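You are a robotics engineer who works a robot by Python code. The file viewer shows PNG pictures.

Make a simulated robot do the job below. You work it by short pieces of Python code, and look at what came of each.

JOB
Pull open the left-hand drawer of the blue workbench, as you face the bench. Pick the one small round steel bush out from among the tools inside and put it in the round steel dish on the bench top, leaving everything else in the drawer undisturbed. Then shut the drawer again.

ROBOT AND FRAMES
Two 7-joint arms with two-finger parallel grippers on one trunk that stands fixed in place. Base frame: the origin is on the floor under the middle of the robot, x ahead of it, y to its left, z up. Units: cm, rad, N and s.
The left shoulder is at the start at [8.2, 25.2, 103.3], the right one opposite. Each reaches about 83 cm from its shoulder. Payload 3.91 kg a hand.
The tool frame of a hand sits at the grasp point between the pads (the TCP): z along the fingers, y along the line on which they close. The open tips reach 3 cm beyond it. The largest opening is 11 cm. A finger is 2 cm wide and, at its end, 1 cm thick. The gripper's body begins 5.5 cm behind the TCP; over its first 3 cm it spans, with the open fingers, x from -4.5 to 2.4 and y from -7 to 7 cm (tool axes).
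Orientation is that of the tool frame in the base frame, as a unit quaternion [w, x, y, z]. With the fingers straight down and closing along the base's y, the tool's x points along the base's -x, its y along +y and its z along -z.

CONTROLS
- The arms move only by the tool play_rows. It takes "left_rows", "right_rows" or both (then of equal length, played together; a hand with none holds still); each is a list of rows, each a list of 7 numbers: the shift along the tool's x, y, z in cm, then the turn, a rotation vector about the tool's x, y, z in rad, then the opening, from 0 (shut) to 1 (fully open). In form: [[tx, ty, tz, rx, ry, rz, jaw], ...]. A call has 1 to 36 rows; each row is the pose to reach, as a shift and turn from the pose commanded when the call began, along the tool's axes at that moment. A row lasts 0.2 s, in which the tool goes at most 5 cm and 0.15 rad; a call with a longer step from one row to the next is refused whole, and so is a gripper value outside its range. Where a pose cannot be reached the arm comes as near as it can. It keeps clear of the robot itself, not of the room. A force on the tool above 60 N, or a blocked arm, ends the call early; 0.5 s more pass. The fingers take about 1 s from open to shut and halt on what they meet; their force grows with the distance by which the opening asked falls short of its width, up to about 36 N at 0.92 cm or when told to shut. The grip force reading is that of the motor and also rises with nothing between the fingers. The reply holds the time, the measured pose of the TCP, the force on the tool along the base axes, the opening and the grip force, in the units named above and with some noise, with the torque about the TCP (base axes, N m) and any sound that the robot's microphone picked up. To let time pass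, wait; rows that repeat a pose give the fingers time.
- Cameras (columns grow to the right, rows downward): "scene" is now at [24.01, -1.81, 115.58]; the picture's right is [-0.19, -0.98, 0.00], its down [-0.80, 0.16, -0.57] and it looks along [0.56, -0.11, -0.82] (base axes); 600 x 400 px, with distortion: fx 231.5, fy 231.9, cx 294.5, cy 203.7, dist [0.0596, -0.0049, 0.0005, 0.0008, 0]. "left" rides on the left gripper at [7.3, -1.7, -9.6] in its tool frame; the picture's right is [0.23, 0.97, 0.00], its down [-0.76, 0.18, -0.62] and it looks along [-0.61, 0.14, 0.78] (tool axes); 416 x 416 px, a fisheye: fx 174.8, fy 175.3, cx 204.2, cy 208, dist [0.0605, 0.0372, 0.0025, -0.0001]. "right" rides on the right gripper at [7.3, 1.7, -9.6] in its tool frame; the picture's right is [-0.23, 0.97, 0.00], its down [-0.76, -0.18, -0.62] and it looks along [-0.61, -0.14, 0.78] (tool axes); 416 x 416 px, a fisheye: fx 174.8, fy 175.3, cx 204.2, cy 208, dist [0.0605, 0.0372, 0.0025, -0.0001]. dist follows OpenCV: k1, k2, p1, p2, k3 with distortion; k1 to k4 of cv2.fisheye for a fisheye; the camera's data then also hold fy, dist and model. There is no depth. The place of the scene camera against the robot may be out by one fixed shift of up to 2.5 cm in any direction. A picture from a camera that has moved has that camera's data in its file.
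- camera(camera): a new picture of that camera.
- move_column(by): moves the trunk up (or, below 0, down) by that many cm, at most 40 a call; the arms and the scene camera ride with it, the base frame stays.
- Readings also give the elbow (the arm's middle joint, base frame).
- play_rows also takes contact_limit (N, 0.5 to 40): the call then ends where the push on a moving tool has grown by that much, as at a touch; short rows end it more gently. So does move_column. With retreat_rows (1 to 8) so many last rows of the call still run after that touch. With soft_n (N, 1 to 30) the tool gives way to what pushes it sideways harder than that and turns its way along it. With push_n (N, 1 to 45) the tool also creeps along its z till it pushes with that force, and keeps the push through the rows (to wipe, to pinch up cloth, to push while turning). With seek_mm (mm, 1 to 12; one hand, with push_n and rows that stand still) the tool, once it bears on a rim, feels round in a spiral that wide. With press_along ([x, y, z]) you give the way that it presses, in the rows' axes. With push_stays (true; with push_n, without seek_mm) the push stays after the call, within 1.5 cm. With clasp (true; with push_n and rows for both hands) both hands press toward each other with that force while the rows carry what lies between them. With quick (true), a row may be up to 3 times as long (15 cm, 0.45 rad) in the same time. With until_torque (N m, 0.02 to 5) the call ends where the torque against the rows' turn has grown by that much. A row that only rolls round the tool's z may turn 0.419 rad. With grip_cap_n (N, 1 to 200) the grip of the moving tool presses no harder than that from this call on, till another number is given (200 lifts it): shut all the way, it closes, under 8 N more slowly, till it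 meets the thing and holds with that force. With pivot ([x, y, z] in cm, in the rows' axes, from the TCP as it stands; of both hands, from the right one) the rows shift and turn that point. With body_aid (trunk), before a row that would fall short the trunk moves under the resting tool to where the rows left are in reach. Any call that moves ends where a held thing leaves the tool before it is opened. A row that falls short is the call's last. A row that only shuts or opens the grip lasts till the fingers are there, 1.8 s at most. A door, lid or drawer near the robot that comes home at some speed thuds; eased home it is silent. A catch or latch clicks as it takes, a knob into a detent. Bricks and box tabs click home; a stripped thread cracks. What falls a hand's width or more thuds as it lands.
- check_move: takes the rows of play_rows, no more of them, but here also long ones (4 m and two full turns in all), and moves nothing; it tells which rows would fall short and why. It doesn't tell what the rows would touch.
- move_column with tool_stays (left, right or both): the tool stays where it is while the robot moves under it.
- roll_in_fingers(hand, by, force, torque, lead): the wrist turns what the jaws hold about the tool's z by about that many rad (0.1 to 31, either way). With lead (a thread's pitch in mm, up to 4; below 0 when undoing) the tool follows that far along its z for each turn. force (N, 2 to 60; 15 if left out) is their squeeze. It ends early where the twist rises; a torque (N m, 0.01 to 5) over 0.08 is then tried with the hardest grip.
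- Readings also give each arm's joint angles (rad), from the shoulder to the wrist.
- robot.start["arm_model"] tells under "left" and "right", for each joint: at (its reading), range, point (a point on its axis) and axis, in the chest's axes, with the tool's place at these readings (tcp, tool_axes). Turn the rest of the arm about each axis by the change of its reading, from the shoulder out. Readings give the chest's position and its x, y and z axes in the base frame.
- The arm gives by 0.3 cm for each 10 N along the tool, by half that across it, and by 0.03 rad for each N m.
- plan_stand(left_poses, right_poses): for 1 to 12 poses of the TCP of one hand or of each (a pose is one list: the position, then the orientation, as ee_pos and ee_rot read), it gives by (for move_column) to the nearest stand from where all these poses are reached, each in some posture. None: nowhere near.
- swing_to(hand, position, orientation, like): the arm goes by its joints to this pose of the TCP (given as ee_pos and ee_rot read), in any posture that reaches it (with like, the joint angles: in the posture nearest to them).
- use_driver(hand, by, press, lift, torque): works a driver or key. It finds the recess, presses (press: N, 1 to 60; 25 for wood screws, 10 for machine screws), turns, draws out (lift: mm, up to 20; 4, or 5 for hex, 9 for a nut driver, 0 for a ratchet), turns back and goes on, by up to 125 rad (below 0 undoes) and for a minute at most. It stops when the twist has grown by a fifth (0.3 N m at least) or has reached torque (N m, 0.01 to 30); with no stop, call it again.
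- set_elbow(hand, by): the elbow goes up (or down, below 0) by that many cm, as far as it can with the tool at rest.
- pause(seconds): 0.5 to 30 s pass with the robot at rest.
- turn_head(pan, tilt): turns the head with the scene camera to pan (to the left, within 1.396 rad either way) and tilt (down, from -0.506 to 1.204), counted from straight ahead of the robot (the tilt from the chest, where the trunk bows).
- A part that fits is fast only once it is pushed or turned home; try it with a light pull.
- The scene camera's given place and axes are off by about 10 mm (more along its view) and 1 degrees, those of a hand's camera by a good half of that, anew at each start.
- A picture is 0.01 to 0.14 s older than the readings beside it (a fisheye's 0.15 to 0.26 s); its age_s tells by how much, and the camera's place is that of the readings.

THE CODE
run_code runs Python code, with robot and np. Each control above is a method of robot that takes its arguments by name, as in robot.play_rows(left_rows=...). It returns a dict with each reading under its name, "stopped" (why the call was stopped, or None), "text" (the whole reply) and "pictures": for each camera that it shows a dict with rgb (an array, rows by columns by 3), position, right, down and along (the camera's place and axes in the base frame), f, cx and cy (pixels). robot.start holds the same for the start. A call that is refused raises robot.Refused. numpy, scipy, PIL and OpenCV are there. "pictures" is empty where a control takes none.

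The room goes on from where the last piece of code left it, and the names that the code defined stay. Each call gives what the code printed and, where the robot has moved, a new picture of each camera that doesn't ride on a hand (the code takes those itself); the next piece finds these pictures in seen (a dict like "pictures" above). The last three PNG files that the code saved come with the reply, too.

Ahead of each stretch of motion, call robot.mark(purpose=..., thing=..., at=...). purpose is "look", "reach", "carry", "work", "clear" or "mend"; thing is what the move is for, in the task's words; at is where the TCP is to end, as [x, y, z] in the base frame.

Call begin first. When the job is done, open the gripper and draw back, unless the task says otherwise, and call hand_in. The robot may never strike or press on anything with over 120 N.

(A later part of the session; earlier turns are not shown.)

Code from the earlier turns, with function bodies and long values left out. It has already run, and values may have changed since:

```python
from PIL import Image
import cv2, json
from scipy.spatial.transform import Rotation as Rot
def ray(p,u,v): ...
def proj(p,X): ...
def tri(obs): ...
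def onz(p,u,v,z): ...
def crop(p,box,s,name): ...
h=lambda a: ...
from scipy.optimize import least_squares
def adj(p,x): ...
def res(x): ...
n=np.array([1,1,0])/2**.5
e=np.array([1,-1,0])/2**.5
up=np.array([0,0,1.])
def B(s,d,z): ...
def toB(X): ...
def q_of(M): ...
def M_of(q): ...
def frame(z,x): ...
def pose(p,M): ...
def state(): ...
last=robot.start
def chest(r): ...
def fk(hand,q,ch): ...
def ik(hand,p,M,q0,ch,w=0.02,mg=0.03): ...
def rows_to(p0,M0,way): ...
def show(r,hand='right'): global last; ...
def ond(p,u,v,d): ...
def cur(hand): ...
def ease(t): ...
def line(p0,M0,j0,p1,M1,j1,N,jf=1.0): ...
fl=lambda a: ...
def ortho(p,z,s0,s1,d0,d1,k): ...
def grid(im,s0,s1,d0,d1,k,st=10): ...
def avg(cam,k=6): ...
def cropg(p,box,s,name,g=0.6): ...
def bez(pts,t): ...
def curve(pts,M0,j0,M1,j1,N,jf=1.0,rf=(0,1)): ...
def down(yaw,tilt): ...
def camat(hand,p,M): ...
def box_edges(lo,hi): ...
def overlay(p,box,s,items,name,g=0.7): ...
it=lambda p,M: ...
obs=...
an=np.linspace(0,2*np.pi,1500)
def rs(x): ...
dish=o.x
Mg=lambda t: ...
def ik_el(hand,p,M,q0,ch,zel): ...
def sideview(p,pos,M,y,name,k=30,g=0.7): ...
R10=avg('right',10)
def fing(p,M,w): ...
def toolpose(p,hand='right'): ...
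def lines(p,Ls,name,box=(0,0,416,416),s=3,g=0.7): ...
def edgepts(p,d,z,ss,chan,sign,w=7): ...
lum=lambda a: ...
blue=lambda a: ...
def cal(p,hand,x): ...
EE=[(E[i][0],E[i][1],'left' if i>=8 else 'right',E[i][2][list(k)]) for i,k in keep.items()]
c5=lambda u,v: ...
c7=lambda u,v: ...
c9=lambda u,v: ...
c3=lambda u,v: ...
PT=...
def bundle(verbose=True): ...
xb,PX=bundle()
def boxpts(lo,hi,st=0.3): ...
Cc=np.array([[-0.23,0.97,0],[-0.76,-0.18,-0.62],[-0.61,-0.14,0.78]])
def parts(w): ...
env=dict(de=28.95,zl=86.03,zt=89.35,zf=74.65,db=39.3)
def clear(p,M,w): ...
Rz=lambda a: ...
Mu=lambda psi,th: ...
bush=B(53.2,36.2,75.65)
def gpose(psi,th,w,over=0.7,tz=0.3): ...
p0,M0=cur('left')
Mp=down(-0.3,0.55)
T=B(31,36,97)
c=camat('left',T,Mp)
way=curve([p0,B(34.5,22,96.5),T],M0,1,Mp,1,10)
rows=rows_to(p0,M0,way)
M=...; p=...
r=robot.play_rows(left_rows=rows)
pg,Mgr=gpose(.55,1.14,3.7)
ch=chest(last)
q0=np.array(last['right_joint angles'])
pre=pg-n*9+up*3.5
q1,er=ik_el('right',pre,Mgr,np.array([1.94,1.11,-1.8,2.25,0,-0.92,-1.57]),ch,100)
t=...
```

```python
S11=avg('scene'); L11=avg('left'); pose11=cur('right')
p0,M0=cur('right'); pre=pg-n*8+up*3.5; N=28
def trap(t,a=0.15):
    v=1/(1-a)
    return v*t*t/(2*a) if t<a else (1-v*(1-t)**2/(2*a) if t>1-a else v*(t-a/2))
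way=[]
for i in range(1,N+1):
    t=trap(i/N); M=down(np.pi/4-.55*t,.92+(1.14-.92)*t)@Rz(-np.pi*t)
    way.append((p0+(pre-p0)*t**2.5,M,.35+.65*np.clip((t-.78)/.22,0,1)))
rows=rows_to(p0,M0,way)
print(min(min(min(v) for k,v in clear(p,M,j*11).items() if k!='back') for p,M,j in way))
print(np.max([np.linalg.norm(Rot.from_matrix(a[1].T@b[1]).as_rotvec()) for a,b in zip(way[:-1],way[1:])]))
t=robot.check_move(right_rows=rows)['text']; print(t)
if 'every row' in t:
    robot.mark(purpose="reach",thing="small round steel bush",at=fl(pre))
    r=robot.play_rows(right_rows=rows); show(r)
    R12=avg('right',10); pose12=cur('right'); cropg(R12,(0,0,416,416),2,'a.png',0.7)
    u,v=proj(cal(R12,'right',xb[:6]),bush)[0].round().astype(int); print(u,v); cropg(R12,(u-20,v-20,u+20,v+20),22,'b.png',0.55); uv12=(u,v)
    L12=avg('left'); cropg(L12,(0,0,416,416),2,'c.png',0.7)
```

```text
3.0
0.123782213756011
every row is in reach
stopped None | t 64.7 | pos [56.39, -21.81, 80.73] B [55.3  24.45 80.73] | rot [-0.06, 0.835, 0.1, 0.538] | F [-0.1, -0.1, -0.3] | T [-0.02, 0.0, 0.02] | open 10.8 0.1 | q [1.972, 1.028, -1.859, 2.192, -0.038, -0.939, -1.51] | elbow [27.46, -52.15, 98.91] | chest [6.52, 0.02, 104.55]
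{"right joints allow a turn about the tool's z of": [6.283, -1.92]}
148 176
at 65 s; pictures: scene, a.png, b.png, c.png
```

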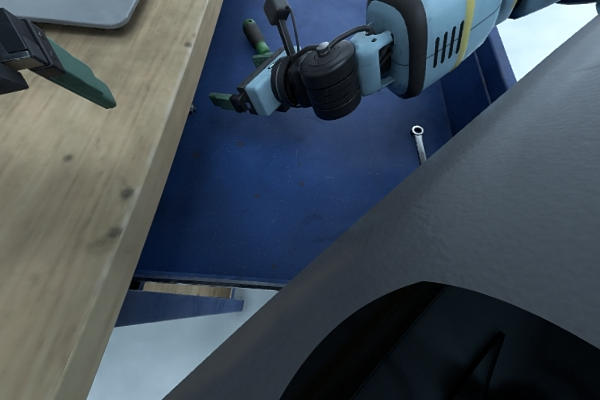

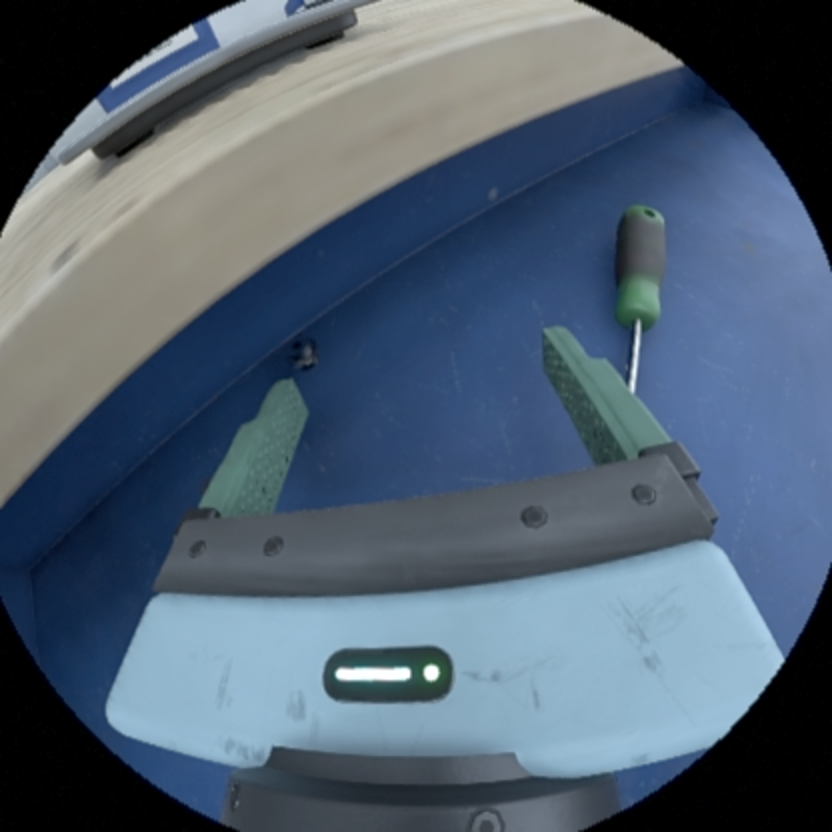

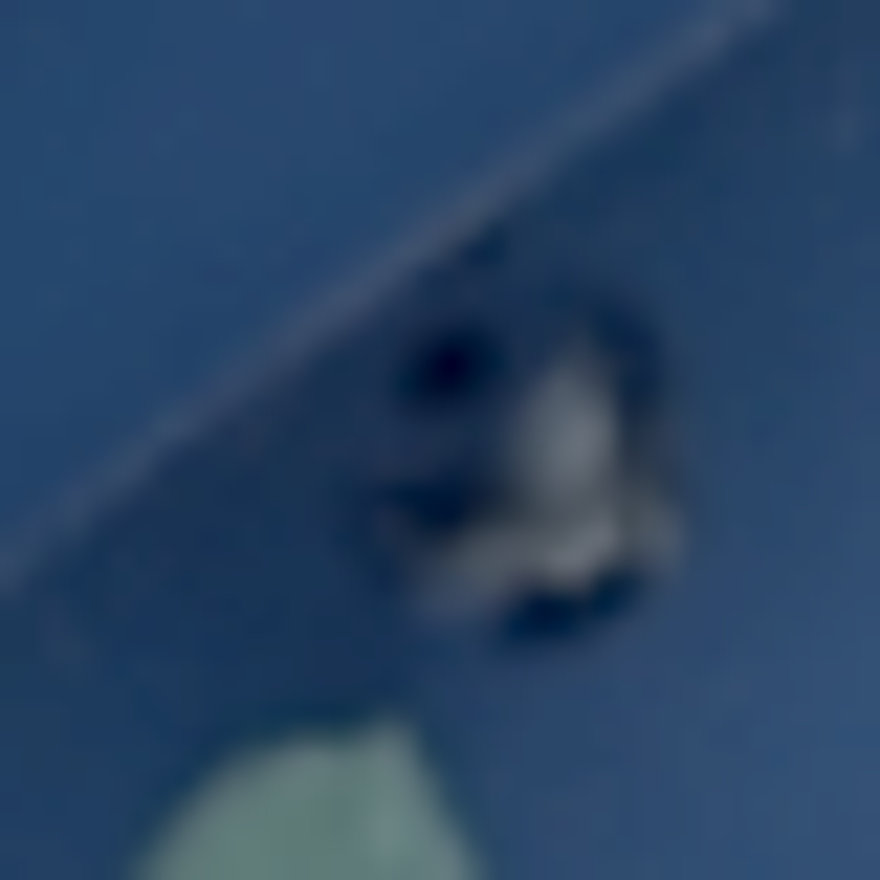

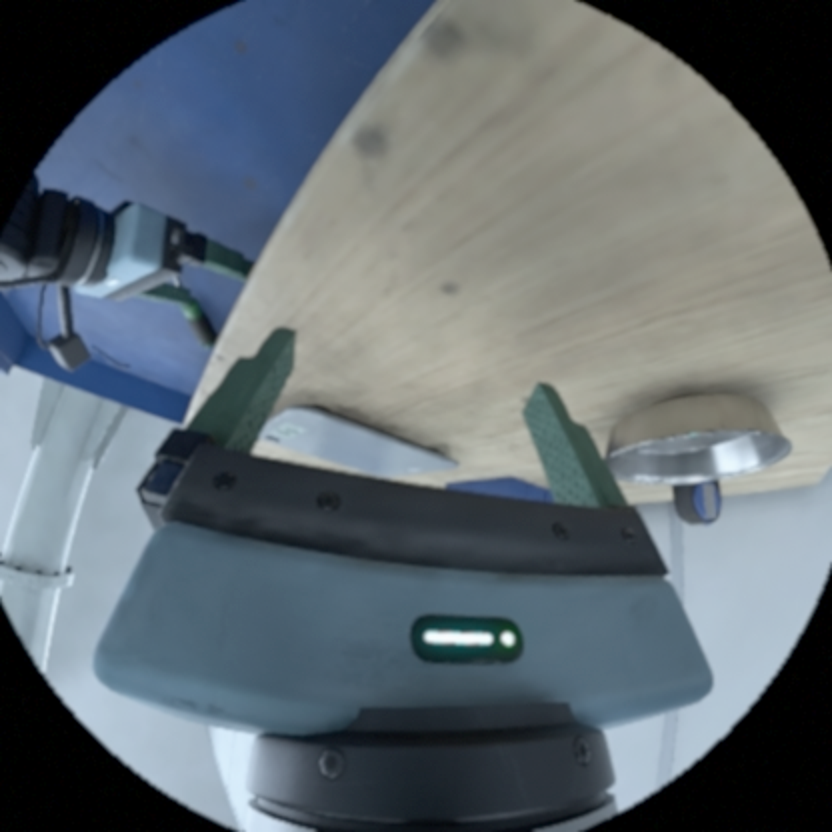

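```python
PT['bush'].append((R12,'right',(128+515/22-.5,156+485/22-.5)))
PT['spot'].append((R12,'right',h((493,195)))); PT['cl'].append((R12,'right',h((31,569)))); PT['E'].append((R12,'right',h((67,257))))
for k,a in dict(A=(370,140),B=(444,38),C=(450,289),E=(221,357)).items(): PT[k].append((L12,'left',h(a)))
PT['stain'].append((L12,'left',h((250,183))))
e1=edgepts(cal(R12,'right',xb[:6]),28.95,86.1,[38,42,46,50,54,58,62,68,76],blue,-1,10)
print([toB(ond(cal(R12,'right',xb[:6]),u,v,28.95))[2].round(2) for u,v in e1])
EE.append(('low',R12,'right',e1))
e2=edgepts(cal(L12,'left',xb[6:12]),28.95,89.2,[24,27,30,35,40,45,50,60],lambda a:a[...,0]-a[...,2],1,10)
e3=edgepts(cal(L12,'left',xb[6:12]),28.95,89.2,[24,27,30,35,40,45,50,60],lambda a:a[...,0]-a[...,2],-1,10)
for ee in (e2,e3): print([toB(onz(cal(L12,'left',xb[6:12]),u,v,89.2))[1].round(2) for u,v in ee])
xb,PX=bundle()
```

```text
[np.float64(85.24), np.float64(85.92), np.float64(85.94), np.float64(85.95), np.float64(85.98), np.float64(86.04), np.float64(86.05), np.float64(86.1), np.float64(86.13)]
[np.float64(29.25), np.float64(29.23), np.float64(29.21), np.float64(29.21), np.float64(29.16), np.float64(29.05), np.float64(29.15), np.float64(29.06)]
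[np.float64(28.47), np.float64(29.56), np.float64(29.64), np.float64(28.45), np.float64(28.17), np.float64(27.83), np.float64(28.57), np.float64(30.86)]
R [ 0.22 -0.15  0.09] [0.48 0.12 0.2 ] L [ 0.63 -0.56 -0.35] [ 0.11 -0.18  0.2 ] 
edge [28.87 86.1  89.34] -0.0025674416994682123 [0.07 0.05 0.08] rms 0.8047246626218575 3.909678253905179
sd [60.69 18.15 75.03] [0.18 0.07 0.12]
stain [46.27 25.46 74.54] [0.11 0.15 0.11]
cl [21.91 39.18 74.75] [0.12 0.28 0.22]
cr [117.44  39.65  74.65] [1.02 0.35 0.3 ]
spot [73.3  38.94 75.76] [0.43 0.11 0.19]
bush [53.27 35.79 75.64] [0.17 0.16 0.15]
A [27.88 30.07 89.57] [0.12 0.14 0.12]
B [23.97 29.78 89.5 ] [0.12 0.14 0.11]
C [31.45 37.23 89.48] [0.15 0.14 0.12]
D [35.43 50.21 89.45] [0.18 0.18 0.13]
E [50.15 29.61 89.52] [0.08 0.11 0.08]
at 65 s; pictures: none, as the robot has not moved
```

```python
bush=PX['bush']; env.update(de=28.9,zl=86.05,zt=89.4,db=39.0)
pg,Mgr=gpose(.55,1.14,3.4,over=0.75); print(toB(pg),clear(pg,Mgr,11))
f_=n*np.cos(.55)+e*np.sin(.55)
T=pg-f_*0.7+up*0.5
way=curve([pre,T-f_*3.5+up*0.3,T],Mgr,1,Mgr,1,12)
rows=rows_to(pre,Mgr,way)
t=robot.check_move(right_rows=rows)['text']; print(t)
if 'every row' in t:
    robot.mark(purpose="reach",thing="small round steel bush",at=fl(pg))
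    r=robot.play_rows(right_rows=rows,contact_limit=3); show(r)
    R13=avg('right',10); pose13=cur('right'); cropg(R13,(0,0,416,416),2,'a.png',0.7)
    u,v=proj(cal(R13,'right',xb[:6]),bush)[0].round().astype(int); print(u,v); cropg(R13,(u-30,v-30,u+30,v+30),15,'b.png',0.55); uv13=(u,v)
    L13=avg('left'); cropg(L13,(0,80,180,260),5,'c.png',0.7)
```

```text
[55.13 32.32 77.19] {'cam': (1.03, 12.78), 'bump': (7.89, 0.83), 'body': (2.36, 2.65), 'fing': (5.56, 0.38), 'back': 0.6, 'wrist': (3.44, 3.99)}
every row is in reach
stopped None | t 68.6 | pos [60.96, -16.36, 77.82] B [54.67 31.54 77.82] | rot [-0.06, 0.835, 0.1, 0.537] | F [-0.5, -0.7, 0.7] | T [-0.03, 0.02, -0.05] | open 10.8 0.1 | q [1.909, 0.792, -1.82, 1.969, -0.038, -0.953, -1.48] | elbow [32.82, -46.93, 96.19] | chest [6.52, 0.03, 104.55]
{"right joints allow a turn about the tool's z of": [5.585, -2.094]}
172 200
at 69 s; pictures: scene, a.png, b.png, c.png
```

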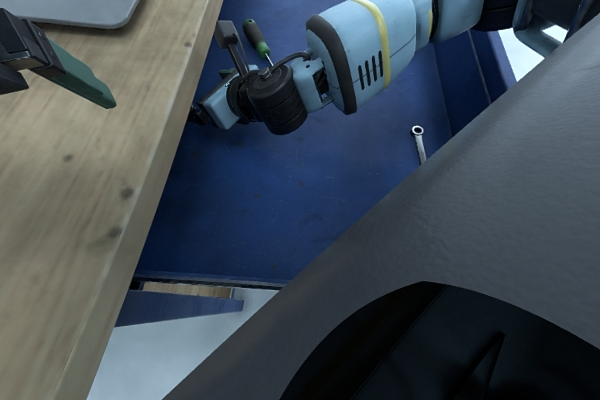

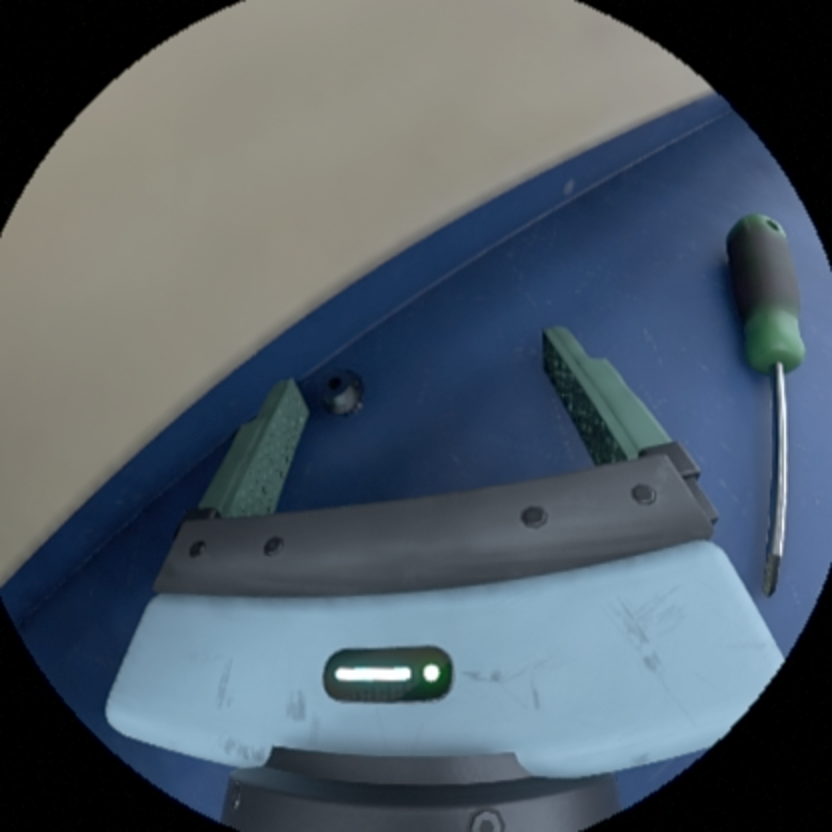

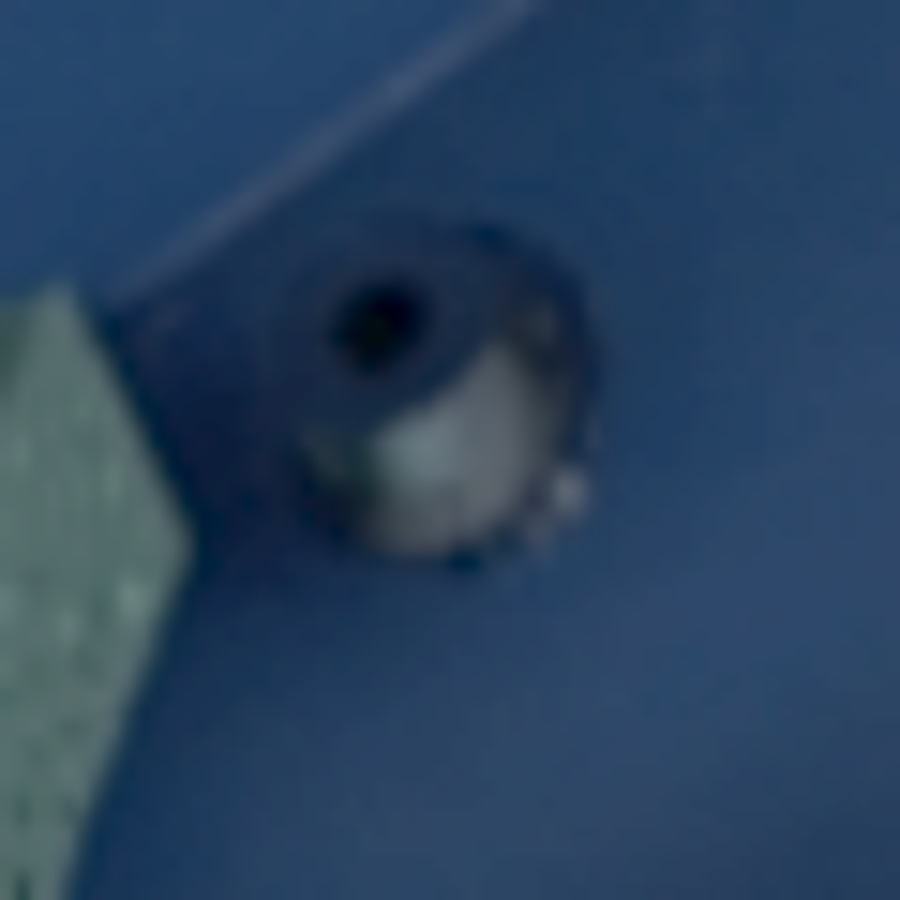

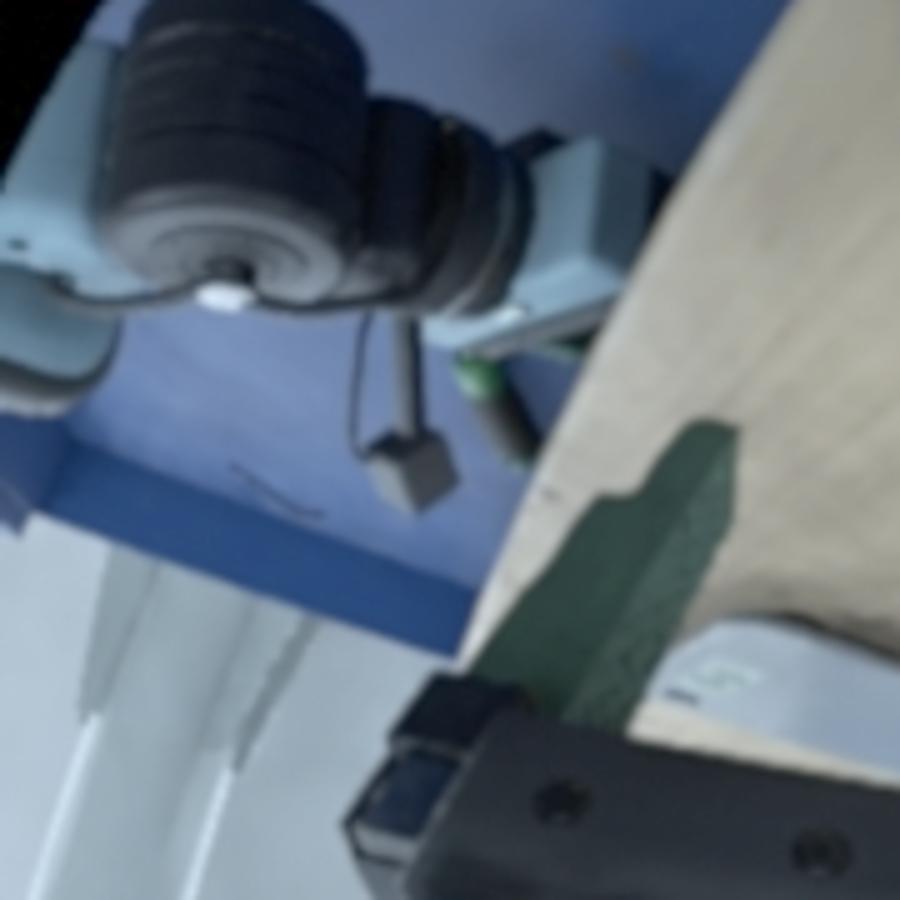

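```python
PT['hole']=[(R13,'right',(142+378/15-.5,170+330/15-.5)),(R12,'right',(128+450/22-.5,156+370/22-.5)),(R10,'right',(192+477/22-.5,142+500/22-.5))]
PT['spot'].append((R13,'right',h((570,187)))); PT['sd'].append((R13,'right',h((768,594))))
e1=edgepts(cal(R13,'right',xb[:6]),28.95,86.1,[47,49,51,53,55,58,62],blue,-1,25)
print([toB(onz(cal(R13,'right',xb[:6]),u,v,86.1))[1].round(2) for u,v in e1]); EE.append(('low',R13,'right',e1))
xb,PX=bundle()
Rc=cal(R13,'right',xb[:6])
for z in [75.6,76.4]: print(z,[toB(onz(Rc,142+u/15-.5,170+v/15-.5,z)) for u,v in [(378,330),(545,255),(300,480),(530,510)]])
print('in tool',pose13[1].T@(PX['hole']-up*.7-pose13[0]))
Lc=cal(L13,'left',xb[6:12]); print(toB(onz(Lc,458/5,80+478/5,89.3)),toB(onz(Lc,520/5,80+505/5,89.3)))
```

```text
[np.float64(28.09), np.float64(29.23), np.float64(29.21), np.float64(29.2), np.float64(29.18), np.float64(29.14), np.float64(29.12)]
R [ 0.16 -0.11  0.  ] [0.53 0.29 0.37] L [ 0.53 -0.51 -0.44] [ 0.12 -0.05  0.23] 
edge [28.94 86.18 89.44] -0.004164365621719905 [0.07 0.05 0.07] rms 1.507735579814644 17.165772213601432
sd [60.73 18.16 75.01] [0.08 0.07 0.06]
stain [46.23 25.48 74.57] [0.1  0.15 0.1 ]
cl [21.88 39.19 74.81] [0.11 0.27 0.21]
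cr [117.1   39.27  74.55] [0.97 0.33 0.28]
spot [73.5  39.17 75.65] [0.29 0.08 0.15]
bush [53.26 35.8  75.62] [0.18 0.16 0.16]
A [27.88 30.12 89.66] [0.12 0.14 0.12]
B [23.97 29.84 89.6 ] [0.12 0.14 0.11]
C [31.45 37.28 89.58] [0.15 0.14 0.12]
D [35.47 50.22 89.54] [0.17 0.18 0.12]
E [50.11 29.6  89.54] [0.08 0.12 0.07]
hole [53.34 36.27 76.31] [0.15 0.13 0.16]
75.6 [array([53.36, 36.93, 75.6 ]), array([54.48, 36.59, 75.6 ]), array([52.41, 36.35, 75.6 ]), array([53.43, 35.11, 75.6 ])]
76.4 [array([53.36, 36.25, 76.4 ]), array([54.4 , 35.94, 76.4 ]), array([52.47, 35.71, 76.4 ]), array([53.42, 34.55, 76.4 ])]
in tool [-0.6  -3.63  3.94]
[53.   26.61 89.3 ] [53.29 29.   89.3 ]
at 69 s; pictures: none, as the robot has not moved
```

```python
bush=B(53.35,36.15,75.6)
pg,Mgr=gpose(.55,1.14,2.8,over=0.7,tz=0.25); print(toB(pg),clear(pg,Mgr,9.1))
way=line(T,Mgr,1,pg,Mgr,0.84,5)
r=robot.play_rows(right_rows=rows_to(T,Mgr,way),contact_limit=3); show(r)
R14=avg('right',10); pose14=cur('right')
cropg(R14,(100,140,300,270),6,'b.png',0.6)
L14=avg('left'); cropg(L14,(0,80,180,260),4,'c.png',0.7)
print('in tool',pose14[1].T@(bush-pose14[0]), (proj(cal(R14,'right',xb[:6]),PX['hole'])-[100,140]+.5)*6)
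```

```text
[54.68 32.96 77.1 ] {'cam': (0.39, 12.7), 'bump': (7.73, 0.74), 'body': (2.38, 2.57), 'fing': (5.65, 0.29), 'back': 0.46, 'wrist': (2.98, 3.91)}
stopped None | t 69.9 | pos [61.92, -15.45, 77.18] B [54.71 32.86 77.18] | rot [-0.062, 0.837, 0.098, 0.535] | F [-0.4, -0.3, -0.5] | T [0.04, 0.05, 0.02] | open 9.17 0.1 | q [1.901, 0.754, -1.815, 1.923, -0.031, -0.946, -1.477] | elbow [33.61, -45.86, 95.91] | chest [6.52, 0.03, 104.54]
{"right joints allow a turn about the tool's z of": [5.411, -2.269]}
in tool [-0.55 -2.89  2.56] [[438.05 348.04]]
at 70 s; pictures: scene, b.png, c.png
```

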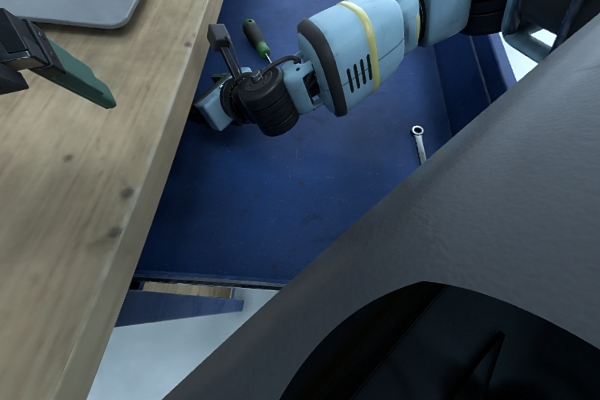

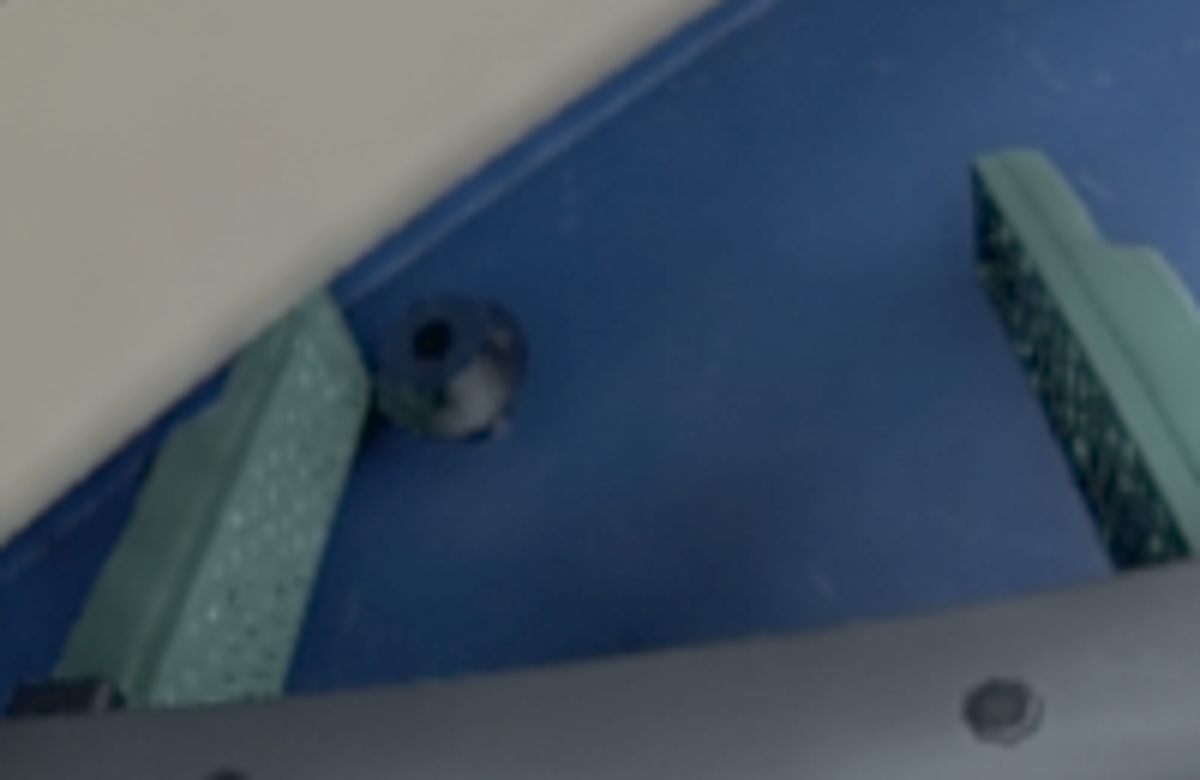

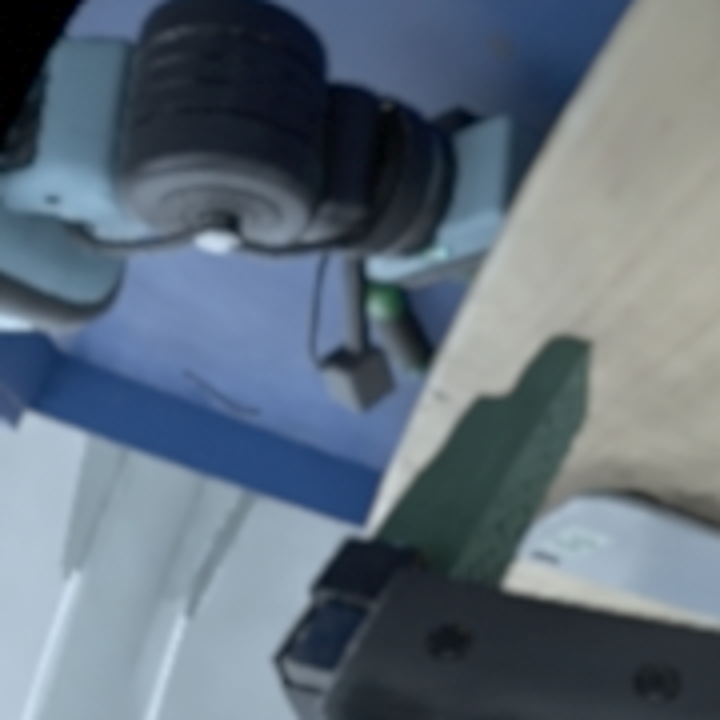

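```python
pg2=pg+f_*0.3-up*0.08
way=[(pg2,Mgr,j) for j in [.84,.77,.69,.61,.53,.45,.37,.29,.22,.1,0,0]]
r=robot.play_rows(right_rows=rows_to(pg,Mgr,way),grip_cap_n=18); show(r)
R15=avg('right',10); pose15=cur('right')
cropg(R15,(150,140,270,260),8,'b.png',0.6)
```

```text
stopped None | t 73.6 | pos [62.24, -15.17, 77.12] B [54.74 33.28 77.12] | rot [-0.063, 0.837, 0.098, 0.535] | F [0.2, -0.6, 0.0] | T [0.01, 0.01, 0.0] | open 2.27 16.6 | q [1.901, 0.745, -1.813, 1.909, -0.03, -0.937, -1.477] | elbow [33.49, -45.66, 95.54] | chest [6.52, 0.03, 104.55]
{'left_mean force': [-0.09, 0.07, -0.13], 'right_mean force': [-0.06, 0.08, -0.1], "right joints allow a turn about the tool's z of": [5.411, -2.269]}
at 74 s; pictures: scene, b.png
```

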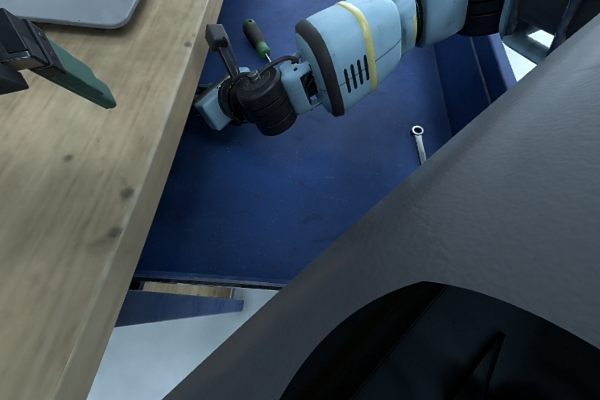

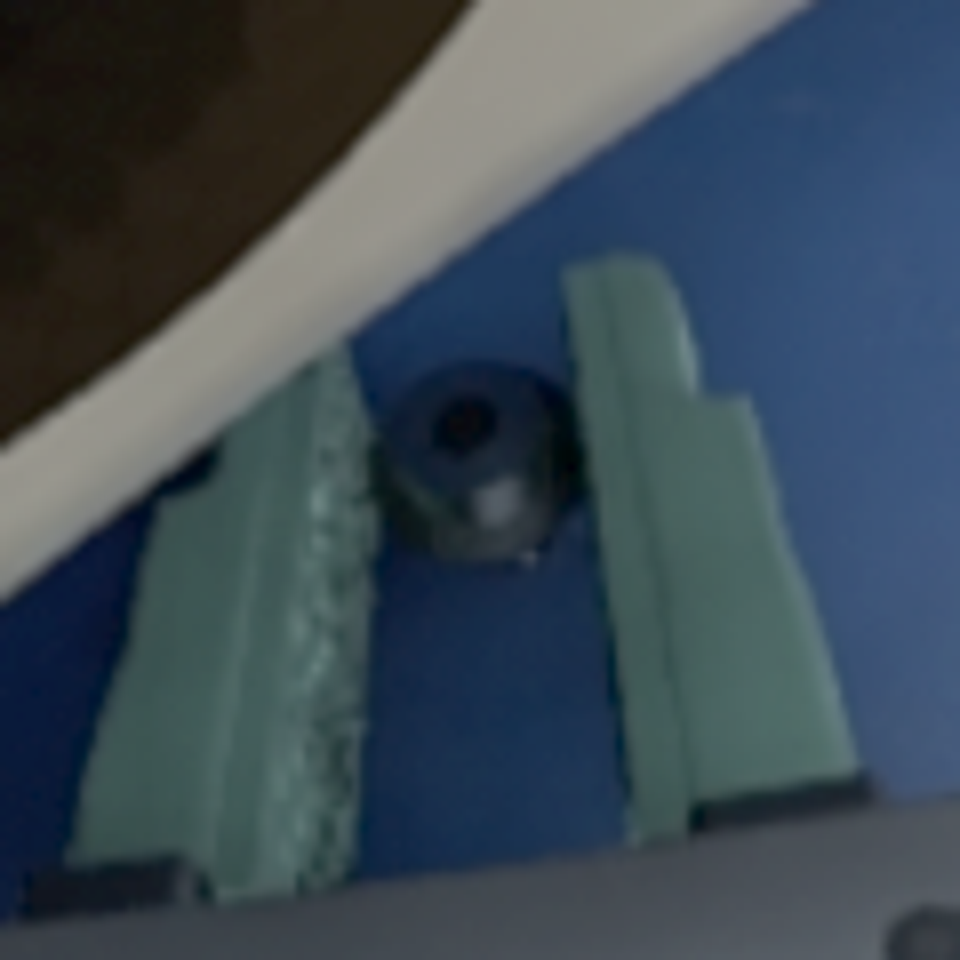

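```python
N=18
T1=B(53.5,21.5,83)
wayR=curve([pg2,pg2-n*3+up*1.2,B(54,22.5,79),T1],Mgr,0,Mgr,0,N)
print([min(v[0] for k,v in clear(p,M,2.3).items() if k!='back') for p,M,j in wayR])
p0,M0=cur('left'); TL=np.array([33,44,101.]); Mp=down(0.2,0.55)
wayL=curve([p0,np.array([43,20,101.]),TL],M0,1,Mp,1,N)
rR=rows_to(pg2,Mgr,wayR); rL=rows_to(p0,M0,wayL)
t=robot.check_move(right_rows=rR,left_rows=rL)['text']; print(t)
if 'every row' in t:
    robot.mark(purpose="carry",thing="small round steel bush",at=fl(T1))
    r=robot.play_rows(right_rows=rR,left_rows=rL); show(r); show(r,'left')
    R16=avg('right',6); pose16=cur('right'); cropg(R16,(0,0,416,416),2,'a.png',0.7)
    S16=avg('scene'); cropg(S16,(170,0,330,140),6,'b.png',0.7)
```

```text
[0.22, 0.46, 0.88, 1.48, 2.26, 2.68, 2.94, 3.21, 3.55, 4.19, 4.95, 5.69, 5.83, 5.59, 5.35, 5.14, 5.0, 4.95]
left hand would fall short: row 11, 12, 13, 14, 15 (row 11: joint 4 at its end (1 is at the shoulder); short by 1.3 cm and 0.017 rad; another posture of the arm reaches the last pose; with body_aid the robot looks for a place from which the rows are in reach)
at 74 s; pictures: scene
```

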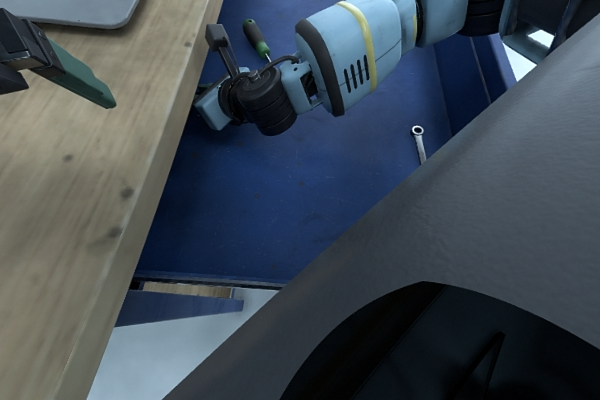

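```python
TL=np.array([40,48,102.]); Mp=down(-0.1,0.5)
wayL=curve([p0,np.array([46,18,102.]),TL],M0,1,Mp,1,N); rL=rows_to(p0,M0,wayL)
t=robot.check_move(right_rows=rR,left_rows=rL)['text']; print(t)
if 'every row' in t:
    robot.mark(purpose="carry",thing="small round steel bush",at=fl(T1))
    r=robot.play_rows(right_rows=rR,left_rows=rL); show(r); show(r,'left')
    R16=avg('right',6); pose16=cur('right'); cropg(R16,(0,0,416,416),2,'a.png',0.7)
    S16=avg('scene'); cropg(S16,(170,0,330,140),6,'b.png',0.7)
    L16=avg('left'); cropg(L16,(0,0,416,416),2,'c.png',1)
```

```text
every row is in reach
stopped None | t 77.6 | pos [52.98, -22.63, 83.08] B [53.46 21.46 83.08] | rot [-0.063, 0.837, 0.098, 0.535] | F [0.8, -0.4, -0.2] | T [0.0, -0.04, -0.02] | open 2.27 17.0 | q [1.991, 1.124, -1.843, 2.337, 0.0, -0.984, -1.552] | elbow [24.85, -54.02, 100.0] | chest [6.52, 0.03, 104.59]
{"left joints allow a turn about the tool's z of": [0.175, -5.76], "right joints allow a turn about the tool's z of": [6.283, -1.92]}
stopped None | t 77.6 | pos [40.09, 48.23, 102.0] B [ -5.76  62.45 102.  ] | rot [0.246, 0.051, 0.968, -0.012] | F [-0.1, -0.6, -0.2] | T [-0.02, 0.01, 0.0] | open 10.99 0.0 | q [2.557, 1.717, -1.395, 2.126, -1.473, 1.606, -2.82] | elbow [5.98, 58.51, 103.15] | chest [6.52, 0.03, 104.59]
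{"left joints allow a turn about the tool's z of": [0.175, -5.76], "right joints allow a turn about the tool's z of": [6.283, -1.92]}
at 78 s; pictures: scene, a.png, b.png, c.png
```

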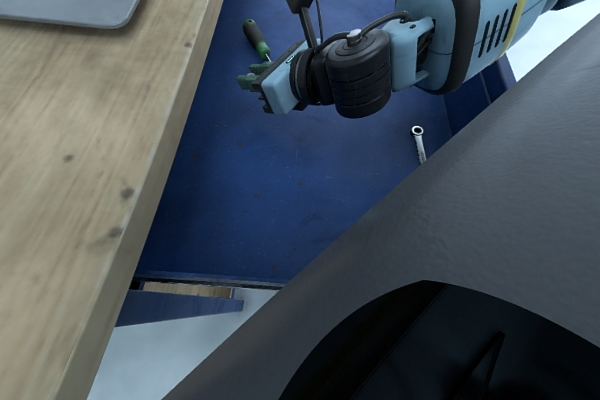

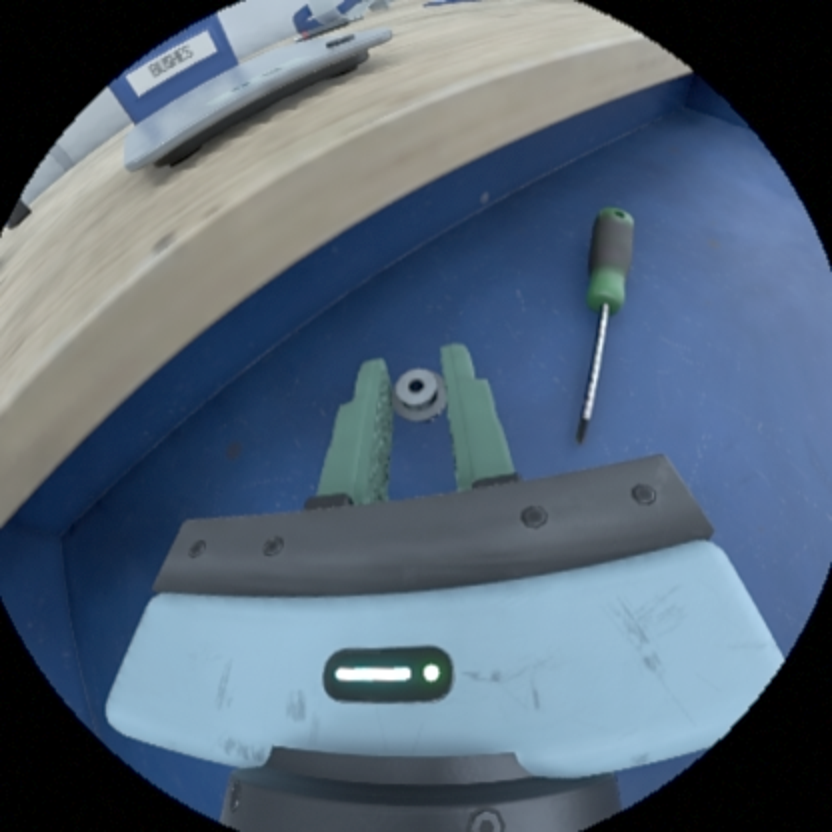

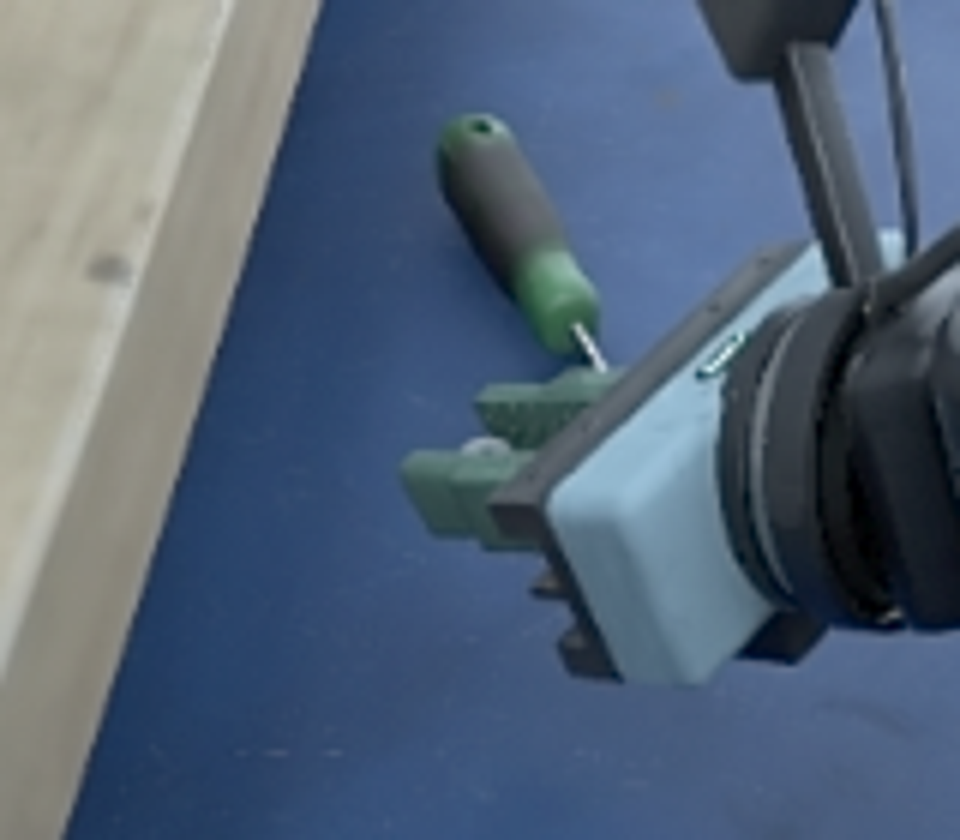

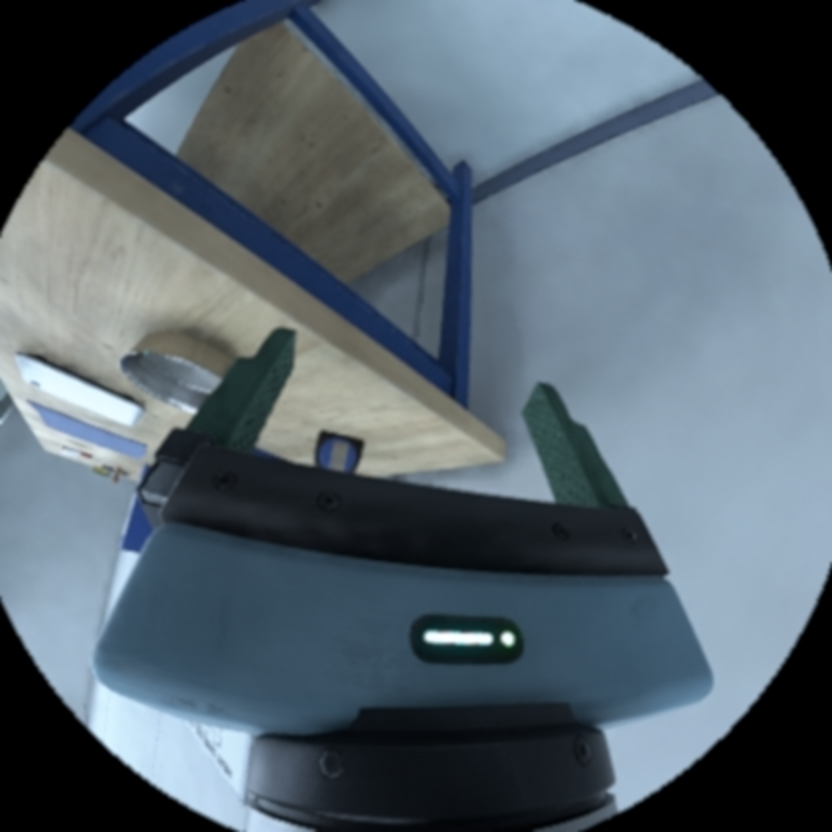

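```python
cl=lambda p:cal(p,'left',xb[6:12])
obs2=[(cl(p),u,v) for p,u,v in obs]+[(cl(L12),*h(a)) for a in [(792,445),(740,430),(680,434),(620,453),(680,482),(760,466)]]+[(cl(L16),*h(a)) for a in [(121,364),(150,351),(200,366),(150,393),(190,413)]]
def rs(x):
    C=np.stack([x[0]+x[3]*np.cos(an),x[1]+x[3]*np.sin(an),x[2]+0*an],1)
    return [np.min(np.linalg.norm(proj(p,C)-[u,v],axis=1)) for p,u,v in obs2]
o=least_squares(rs,dish,diff_step=1e-3); print(o.x,o.fun); dish=o.x
bt=np.array([-0.6,0,2.2])   # collar centre in the tool
yaw=0.8; Md=down(yaw,0.85)@Rz(np.pi); fd=np.array([np.cos(yaw),np.sin(yaw),0])
place=np.array([dish[0],dish[1],89.5+0.2+1.15])-fd*1.0-Md@bt; hover=place+up*6.5
def dishclear(p,M,w):
    out={}
    for k,v in parts(w).items():
        X=p+v@M.T; rr=np.hypot(X[:,0]-dish[0],X[:,1]-dish[1]); out[k]=round(float(np.hypot(rr-dish[3],np.maximum(X[:,2]-dish[2],0)).min()),2)
    return out
print(place,dishclear(place,Md,4))
N=26
way=curve([T1,B(53.5,21.5,99),B(46,33,101),hover],Mgr,0,Md,0,N,rf=(0.15,1)); rows=rows_to(T1,Mgr,way)
print([min(v[0] for k,v in clear(p,M,2.3).items() if k!='back') for p,M,j in way])
print(robot.check_move(right_rows=rows+rows_to(T1,Mgr,[(place,Md,0)]))['text'])
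q=np.array(last['right_joint angles'])
for p,M,j in way[2::3]+[(place,Md,0)]:
    q,er=ik('right',p,M,q,chest(last)); pts=fk('right',q,chest(last))[2]; print(toB(p),q,round(er,2),pts[3],pts[5])
```

```text
[60.4  24.16 93.85  7.43] [0.27 0.98 0.12 0.77 1.33 0.05 1.1  0.02 0.22 0.64 0.96 0.81 2.7  1.76
 0.41 0.07 0.45 1.38 0.93 0.23 1.05 2.14 1.83 1.45 0.04]
[58.83 22.55 92.75] {'cam': 10.76, 'bump': 1.11, 'body': 0.91, 'fing': 0.86, 'wrist': 6.03}
[4.81, 4.43, 3.93, 3.49, 3.27, 2.97, 2.55, 2.48, 2.4, 3.01, 4.1, 5.11, 5.95, 6.61, 7.1, 7.43, 7.64, 7.72, 7.72, 7.66, 7.56, 7.43, 7.31, 7.21, 7.15, 7.12]
every row is in reach
[53.47 21.55 84.71] [ 2.03  1.13 -1.83  2.36  0.05 -0.99 -1.58] 0.0 [ 24.63 -54.1  100.45] [ 36.26 -26.6   92.65]
[53.08 22.13 88.75] [ 2.13  1.14 -1.8   2.39  0.22 -1.01 -1.66] 0.0 [ 24.81 -54.13 102.34] [ 36.51 -26.12  96.8 ]
[51.67 24.17 93.28] [ 2.27  1.08 -1.75  2.38  0.47 -1.01 -1.77] 0.0 [ 26.34 -53.18 104.92] [ 37.47 -24.56 101.87]
[48.63 28.39 96.9 ] [ 2.38  0.93 -1.71  2.31  0.69 -1.02 -1.86] 0.0 [ 29.99 -50.1  107.85] [ 39.24 -20.7  106.31]
[43.76 34.88 99.02] [ 2.43  0.69 -1.68  2.15  0.86 -1.02 -1.93] 0.0 [ 34.83 -44.07 110.46] [ 41.69 -14.   109.37]
[37.53 42.9  99.75] [ 2.44  0.4  -1.65  1.9   0.99 -0.99 -2.02] 0.0 [ 38.85 -35.43 111.86] [ 44.42  -5.09 111.01]
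[31.2  50.78 99.65] [ 2.42  0.12 -1.62  1.58  1.12 -0.94 -2.17] 0.0 [ 40.56 -26.06 111.69] [ 46.89   4.14 111.64]
[26.67 56.31 99.34] [ 2.39 -0.1  -1.6   1.29  1.22 -0.91 -2.34] 0.0 [ 40.2  -18.89 110.67] [ 48.53  10.81 111.78]
[25.66 57.54 92.75] [ 2.28 -0.15 -1.67  1.25  1.12 -0.84 -2.3 ] 0.0 [ 40.46 -17.33 107.08] [ 48.89  12.31 105.29]
at 78 s; pictures: scene
```

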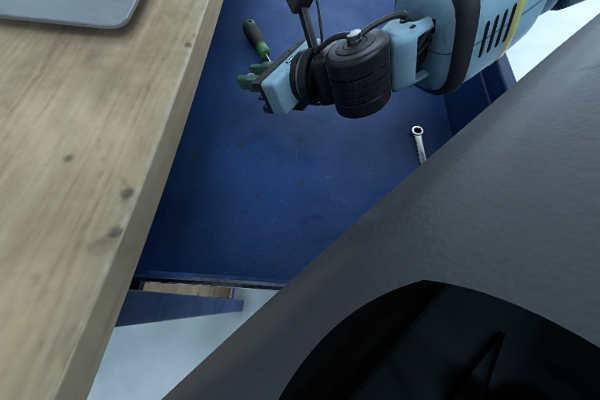

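```python
Md=down(yaw,0.82)@Rz(np.pi)
place=np.array([dish[0],dish[1],89.5+0.2+1.15])-fd*0.8-Md@bt; hover=place+up*5.5
way=curve([T1,B(53.5,21,99),B(46,33,102),hover],Mgr,0,Md,0,N,rf=(0.15,1)); rows=rows_to(T1,Mgr,way)
print(min(min(dishclear(p,M,2.3).values()) for p,M,j in way),dishclear(place,Md,4))
t=robot.check_move(right_rows=rows+rows_to(T1,Mgr,[(place,Md,0)]))['text']; print(t)
if 'every row' in t:
    robot.mark(purpose="carry",thing="small round steel bush",at=fl(place))
    r=robot.play_rows(right_rows=rows); show(r)
    R17=avg('right',6); pose17=cur('right')
    Rc=cal(R17,'right',xb[:6]); im=np.array(Image.fromarray(R17['rgb']).resize((832,832),Image.BICUBIC))
    C=np.stack([dish[0]+dish[3]*np.cos(an),dish[1]+dish[3]*np.sin(an),dish[2]+0*an],1)[::30]
    for uv in (proj(Rc,C)+.5)*2: cv2.circle(im,tuple(int(a) for a in uv),2,(255,0,0),-1)
    Image.fromarray(im).save('a.png')
    L17=avg('left'); cropg(L17,(0,120,180,300),4,'c.png',.8)
```

```text
2.34 {'cam': 10.96, 'bump': 1.14, 'body': 0.97, 'fing': 1.15, 'wrist': 5.92}
every row is in reach
stopped None | t 83.1 | pos [58.95, 22.72, 98.2] B [25.62 57.75 98.2 ] | rot [-0.155, 0.844, 0.358, 0.368] | F [-0.1, -0.5, -0.1] | T [0.02, -0.01, 0.02] | open 2.27 16.8 | q [2.384, -0.171, -1.618, 1.185, 1.293, -0.902, -2.414] | elbow [39.73, -16.47, 110.3] | chest [6.53, 0.03, 104.57]
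{"right joints allow a turn about the tool's z of": [4.538, -0.524]}
at 83 s; pictures: scene, a.png, c.png
```

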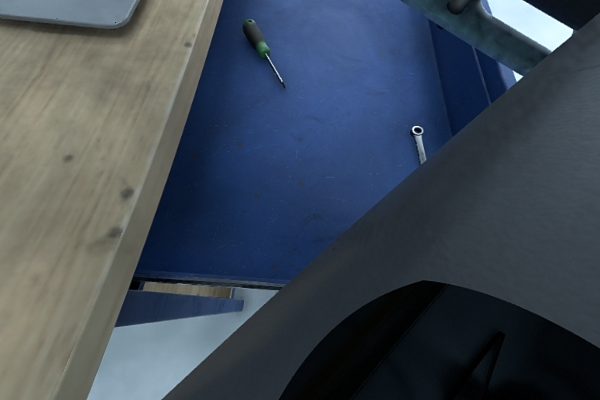

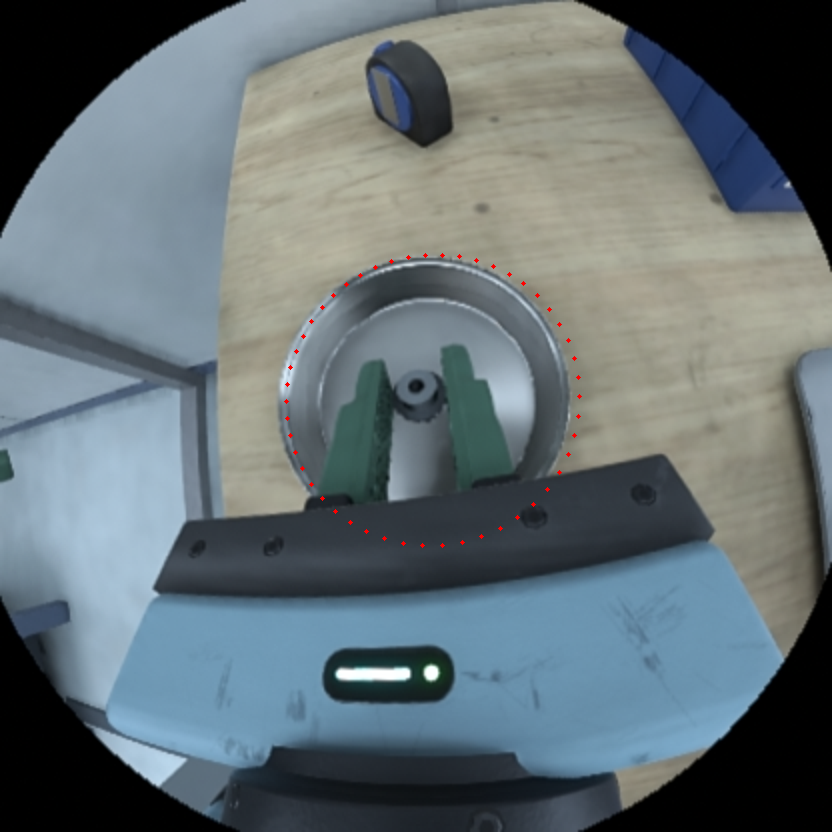

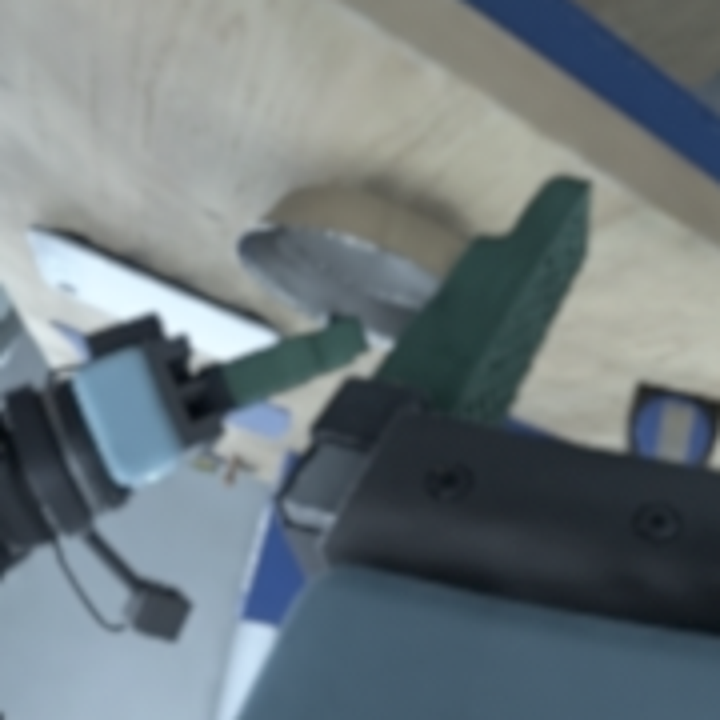

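```python
pl2=place-e*0.3
way=[(hover+(pl2-hover)*t,Md,0) for t in [.06,.15,.24,.33,.42,.51,.6,.69,.78,.85,.9]]+[(pl2+up*z,Md,0) for z in np.arange(.4,-.85,-.1)]
r=robot.play_rows(right_rows=rows_to(hover,Md,way),contact_limit=2); show(r)
R18=avg('right',4); cropg(R18,(0,0,416,416),2,'a.png',1)
L18=avg('left'); cropg(L18,(0,120,180,300),4,'c.png',.8)
print(place)
```

```text
stopped stopped in row 10 (right hand): the force on the tool changed by as much as was asked; the commanded pose now lies on the row's line, as far along as the tool got | t 85.6 | pos [58.94, 22.95, 94.4] B [25.45 57.9  94.4 ] | rot [-0.155, 0.844, 0.358, 0.368] | F [1.4, 0.2, 0.3] | T [-0.05, 0.01, 0.0] | open 2.27 16.8 | q [2.335, -0.173, -1.67, 1.21, 1.225, -0.855, -2.351] | elbow [39.98, -16.86, 108.8] | chest [6.51, 0.02, 104.55]
{"right joints allow a turn about the tool's z of": [4.014, -0.524], 'stopped in row 10 (right hand)': "the force on the tool changed by as much as was asked; the commanded pose now lies on the row's line, as far along as the tool got"}
[59.01 22.73 92.79]
at 86 s; pictures: scene, a.png, c.png
```

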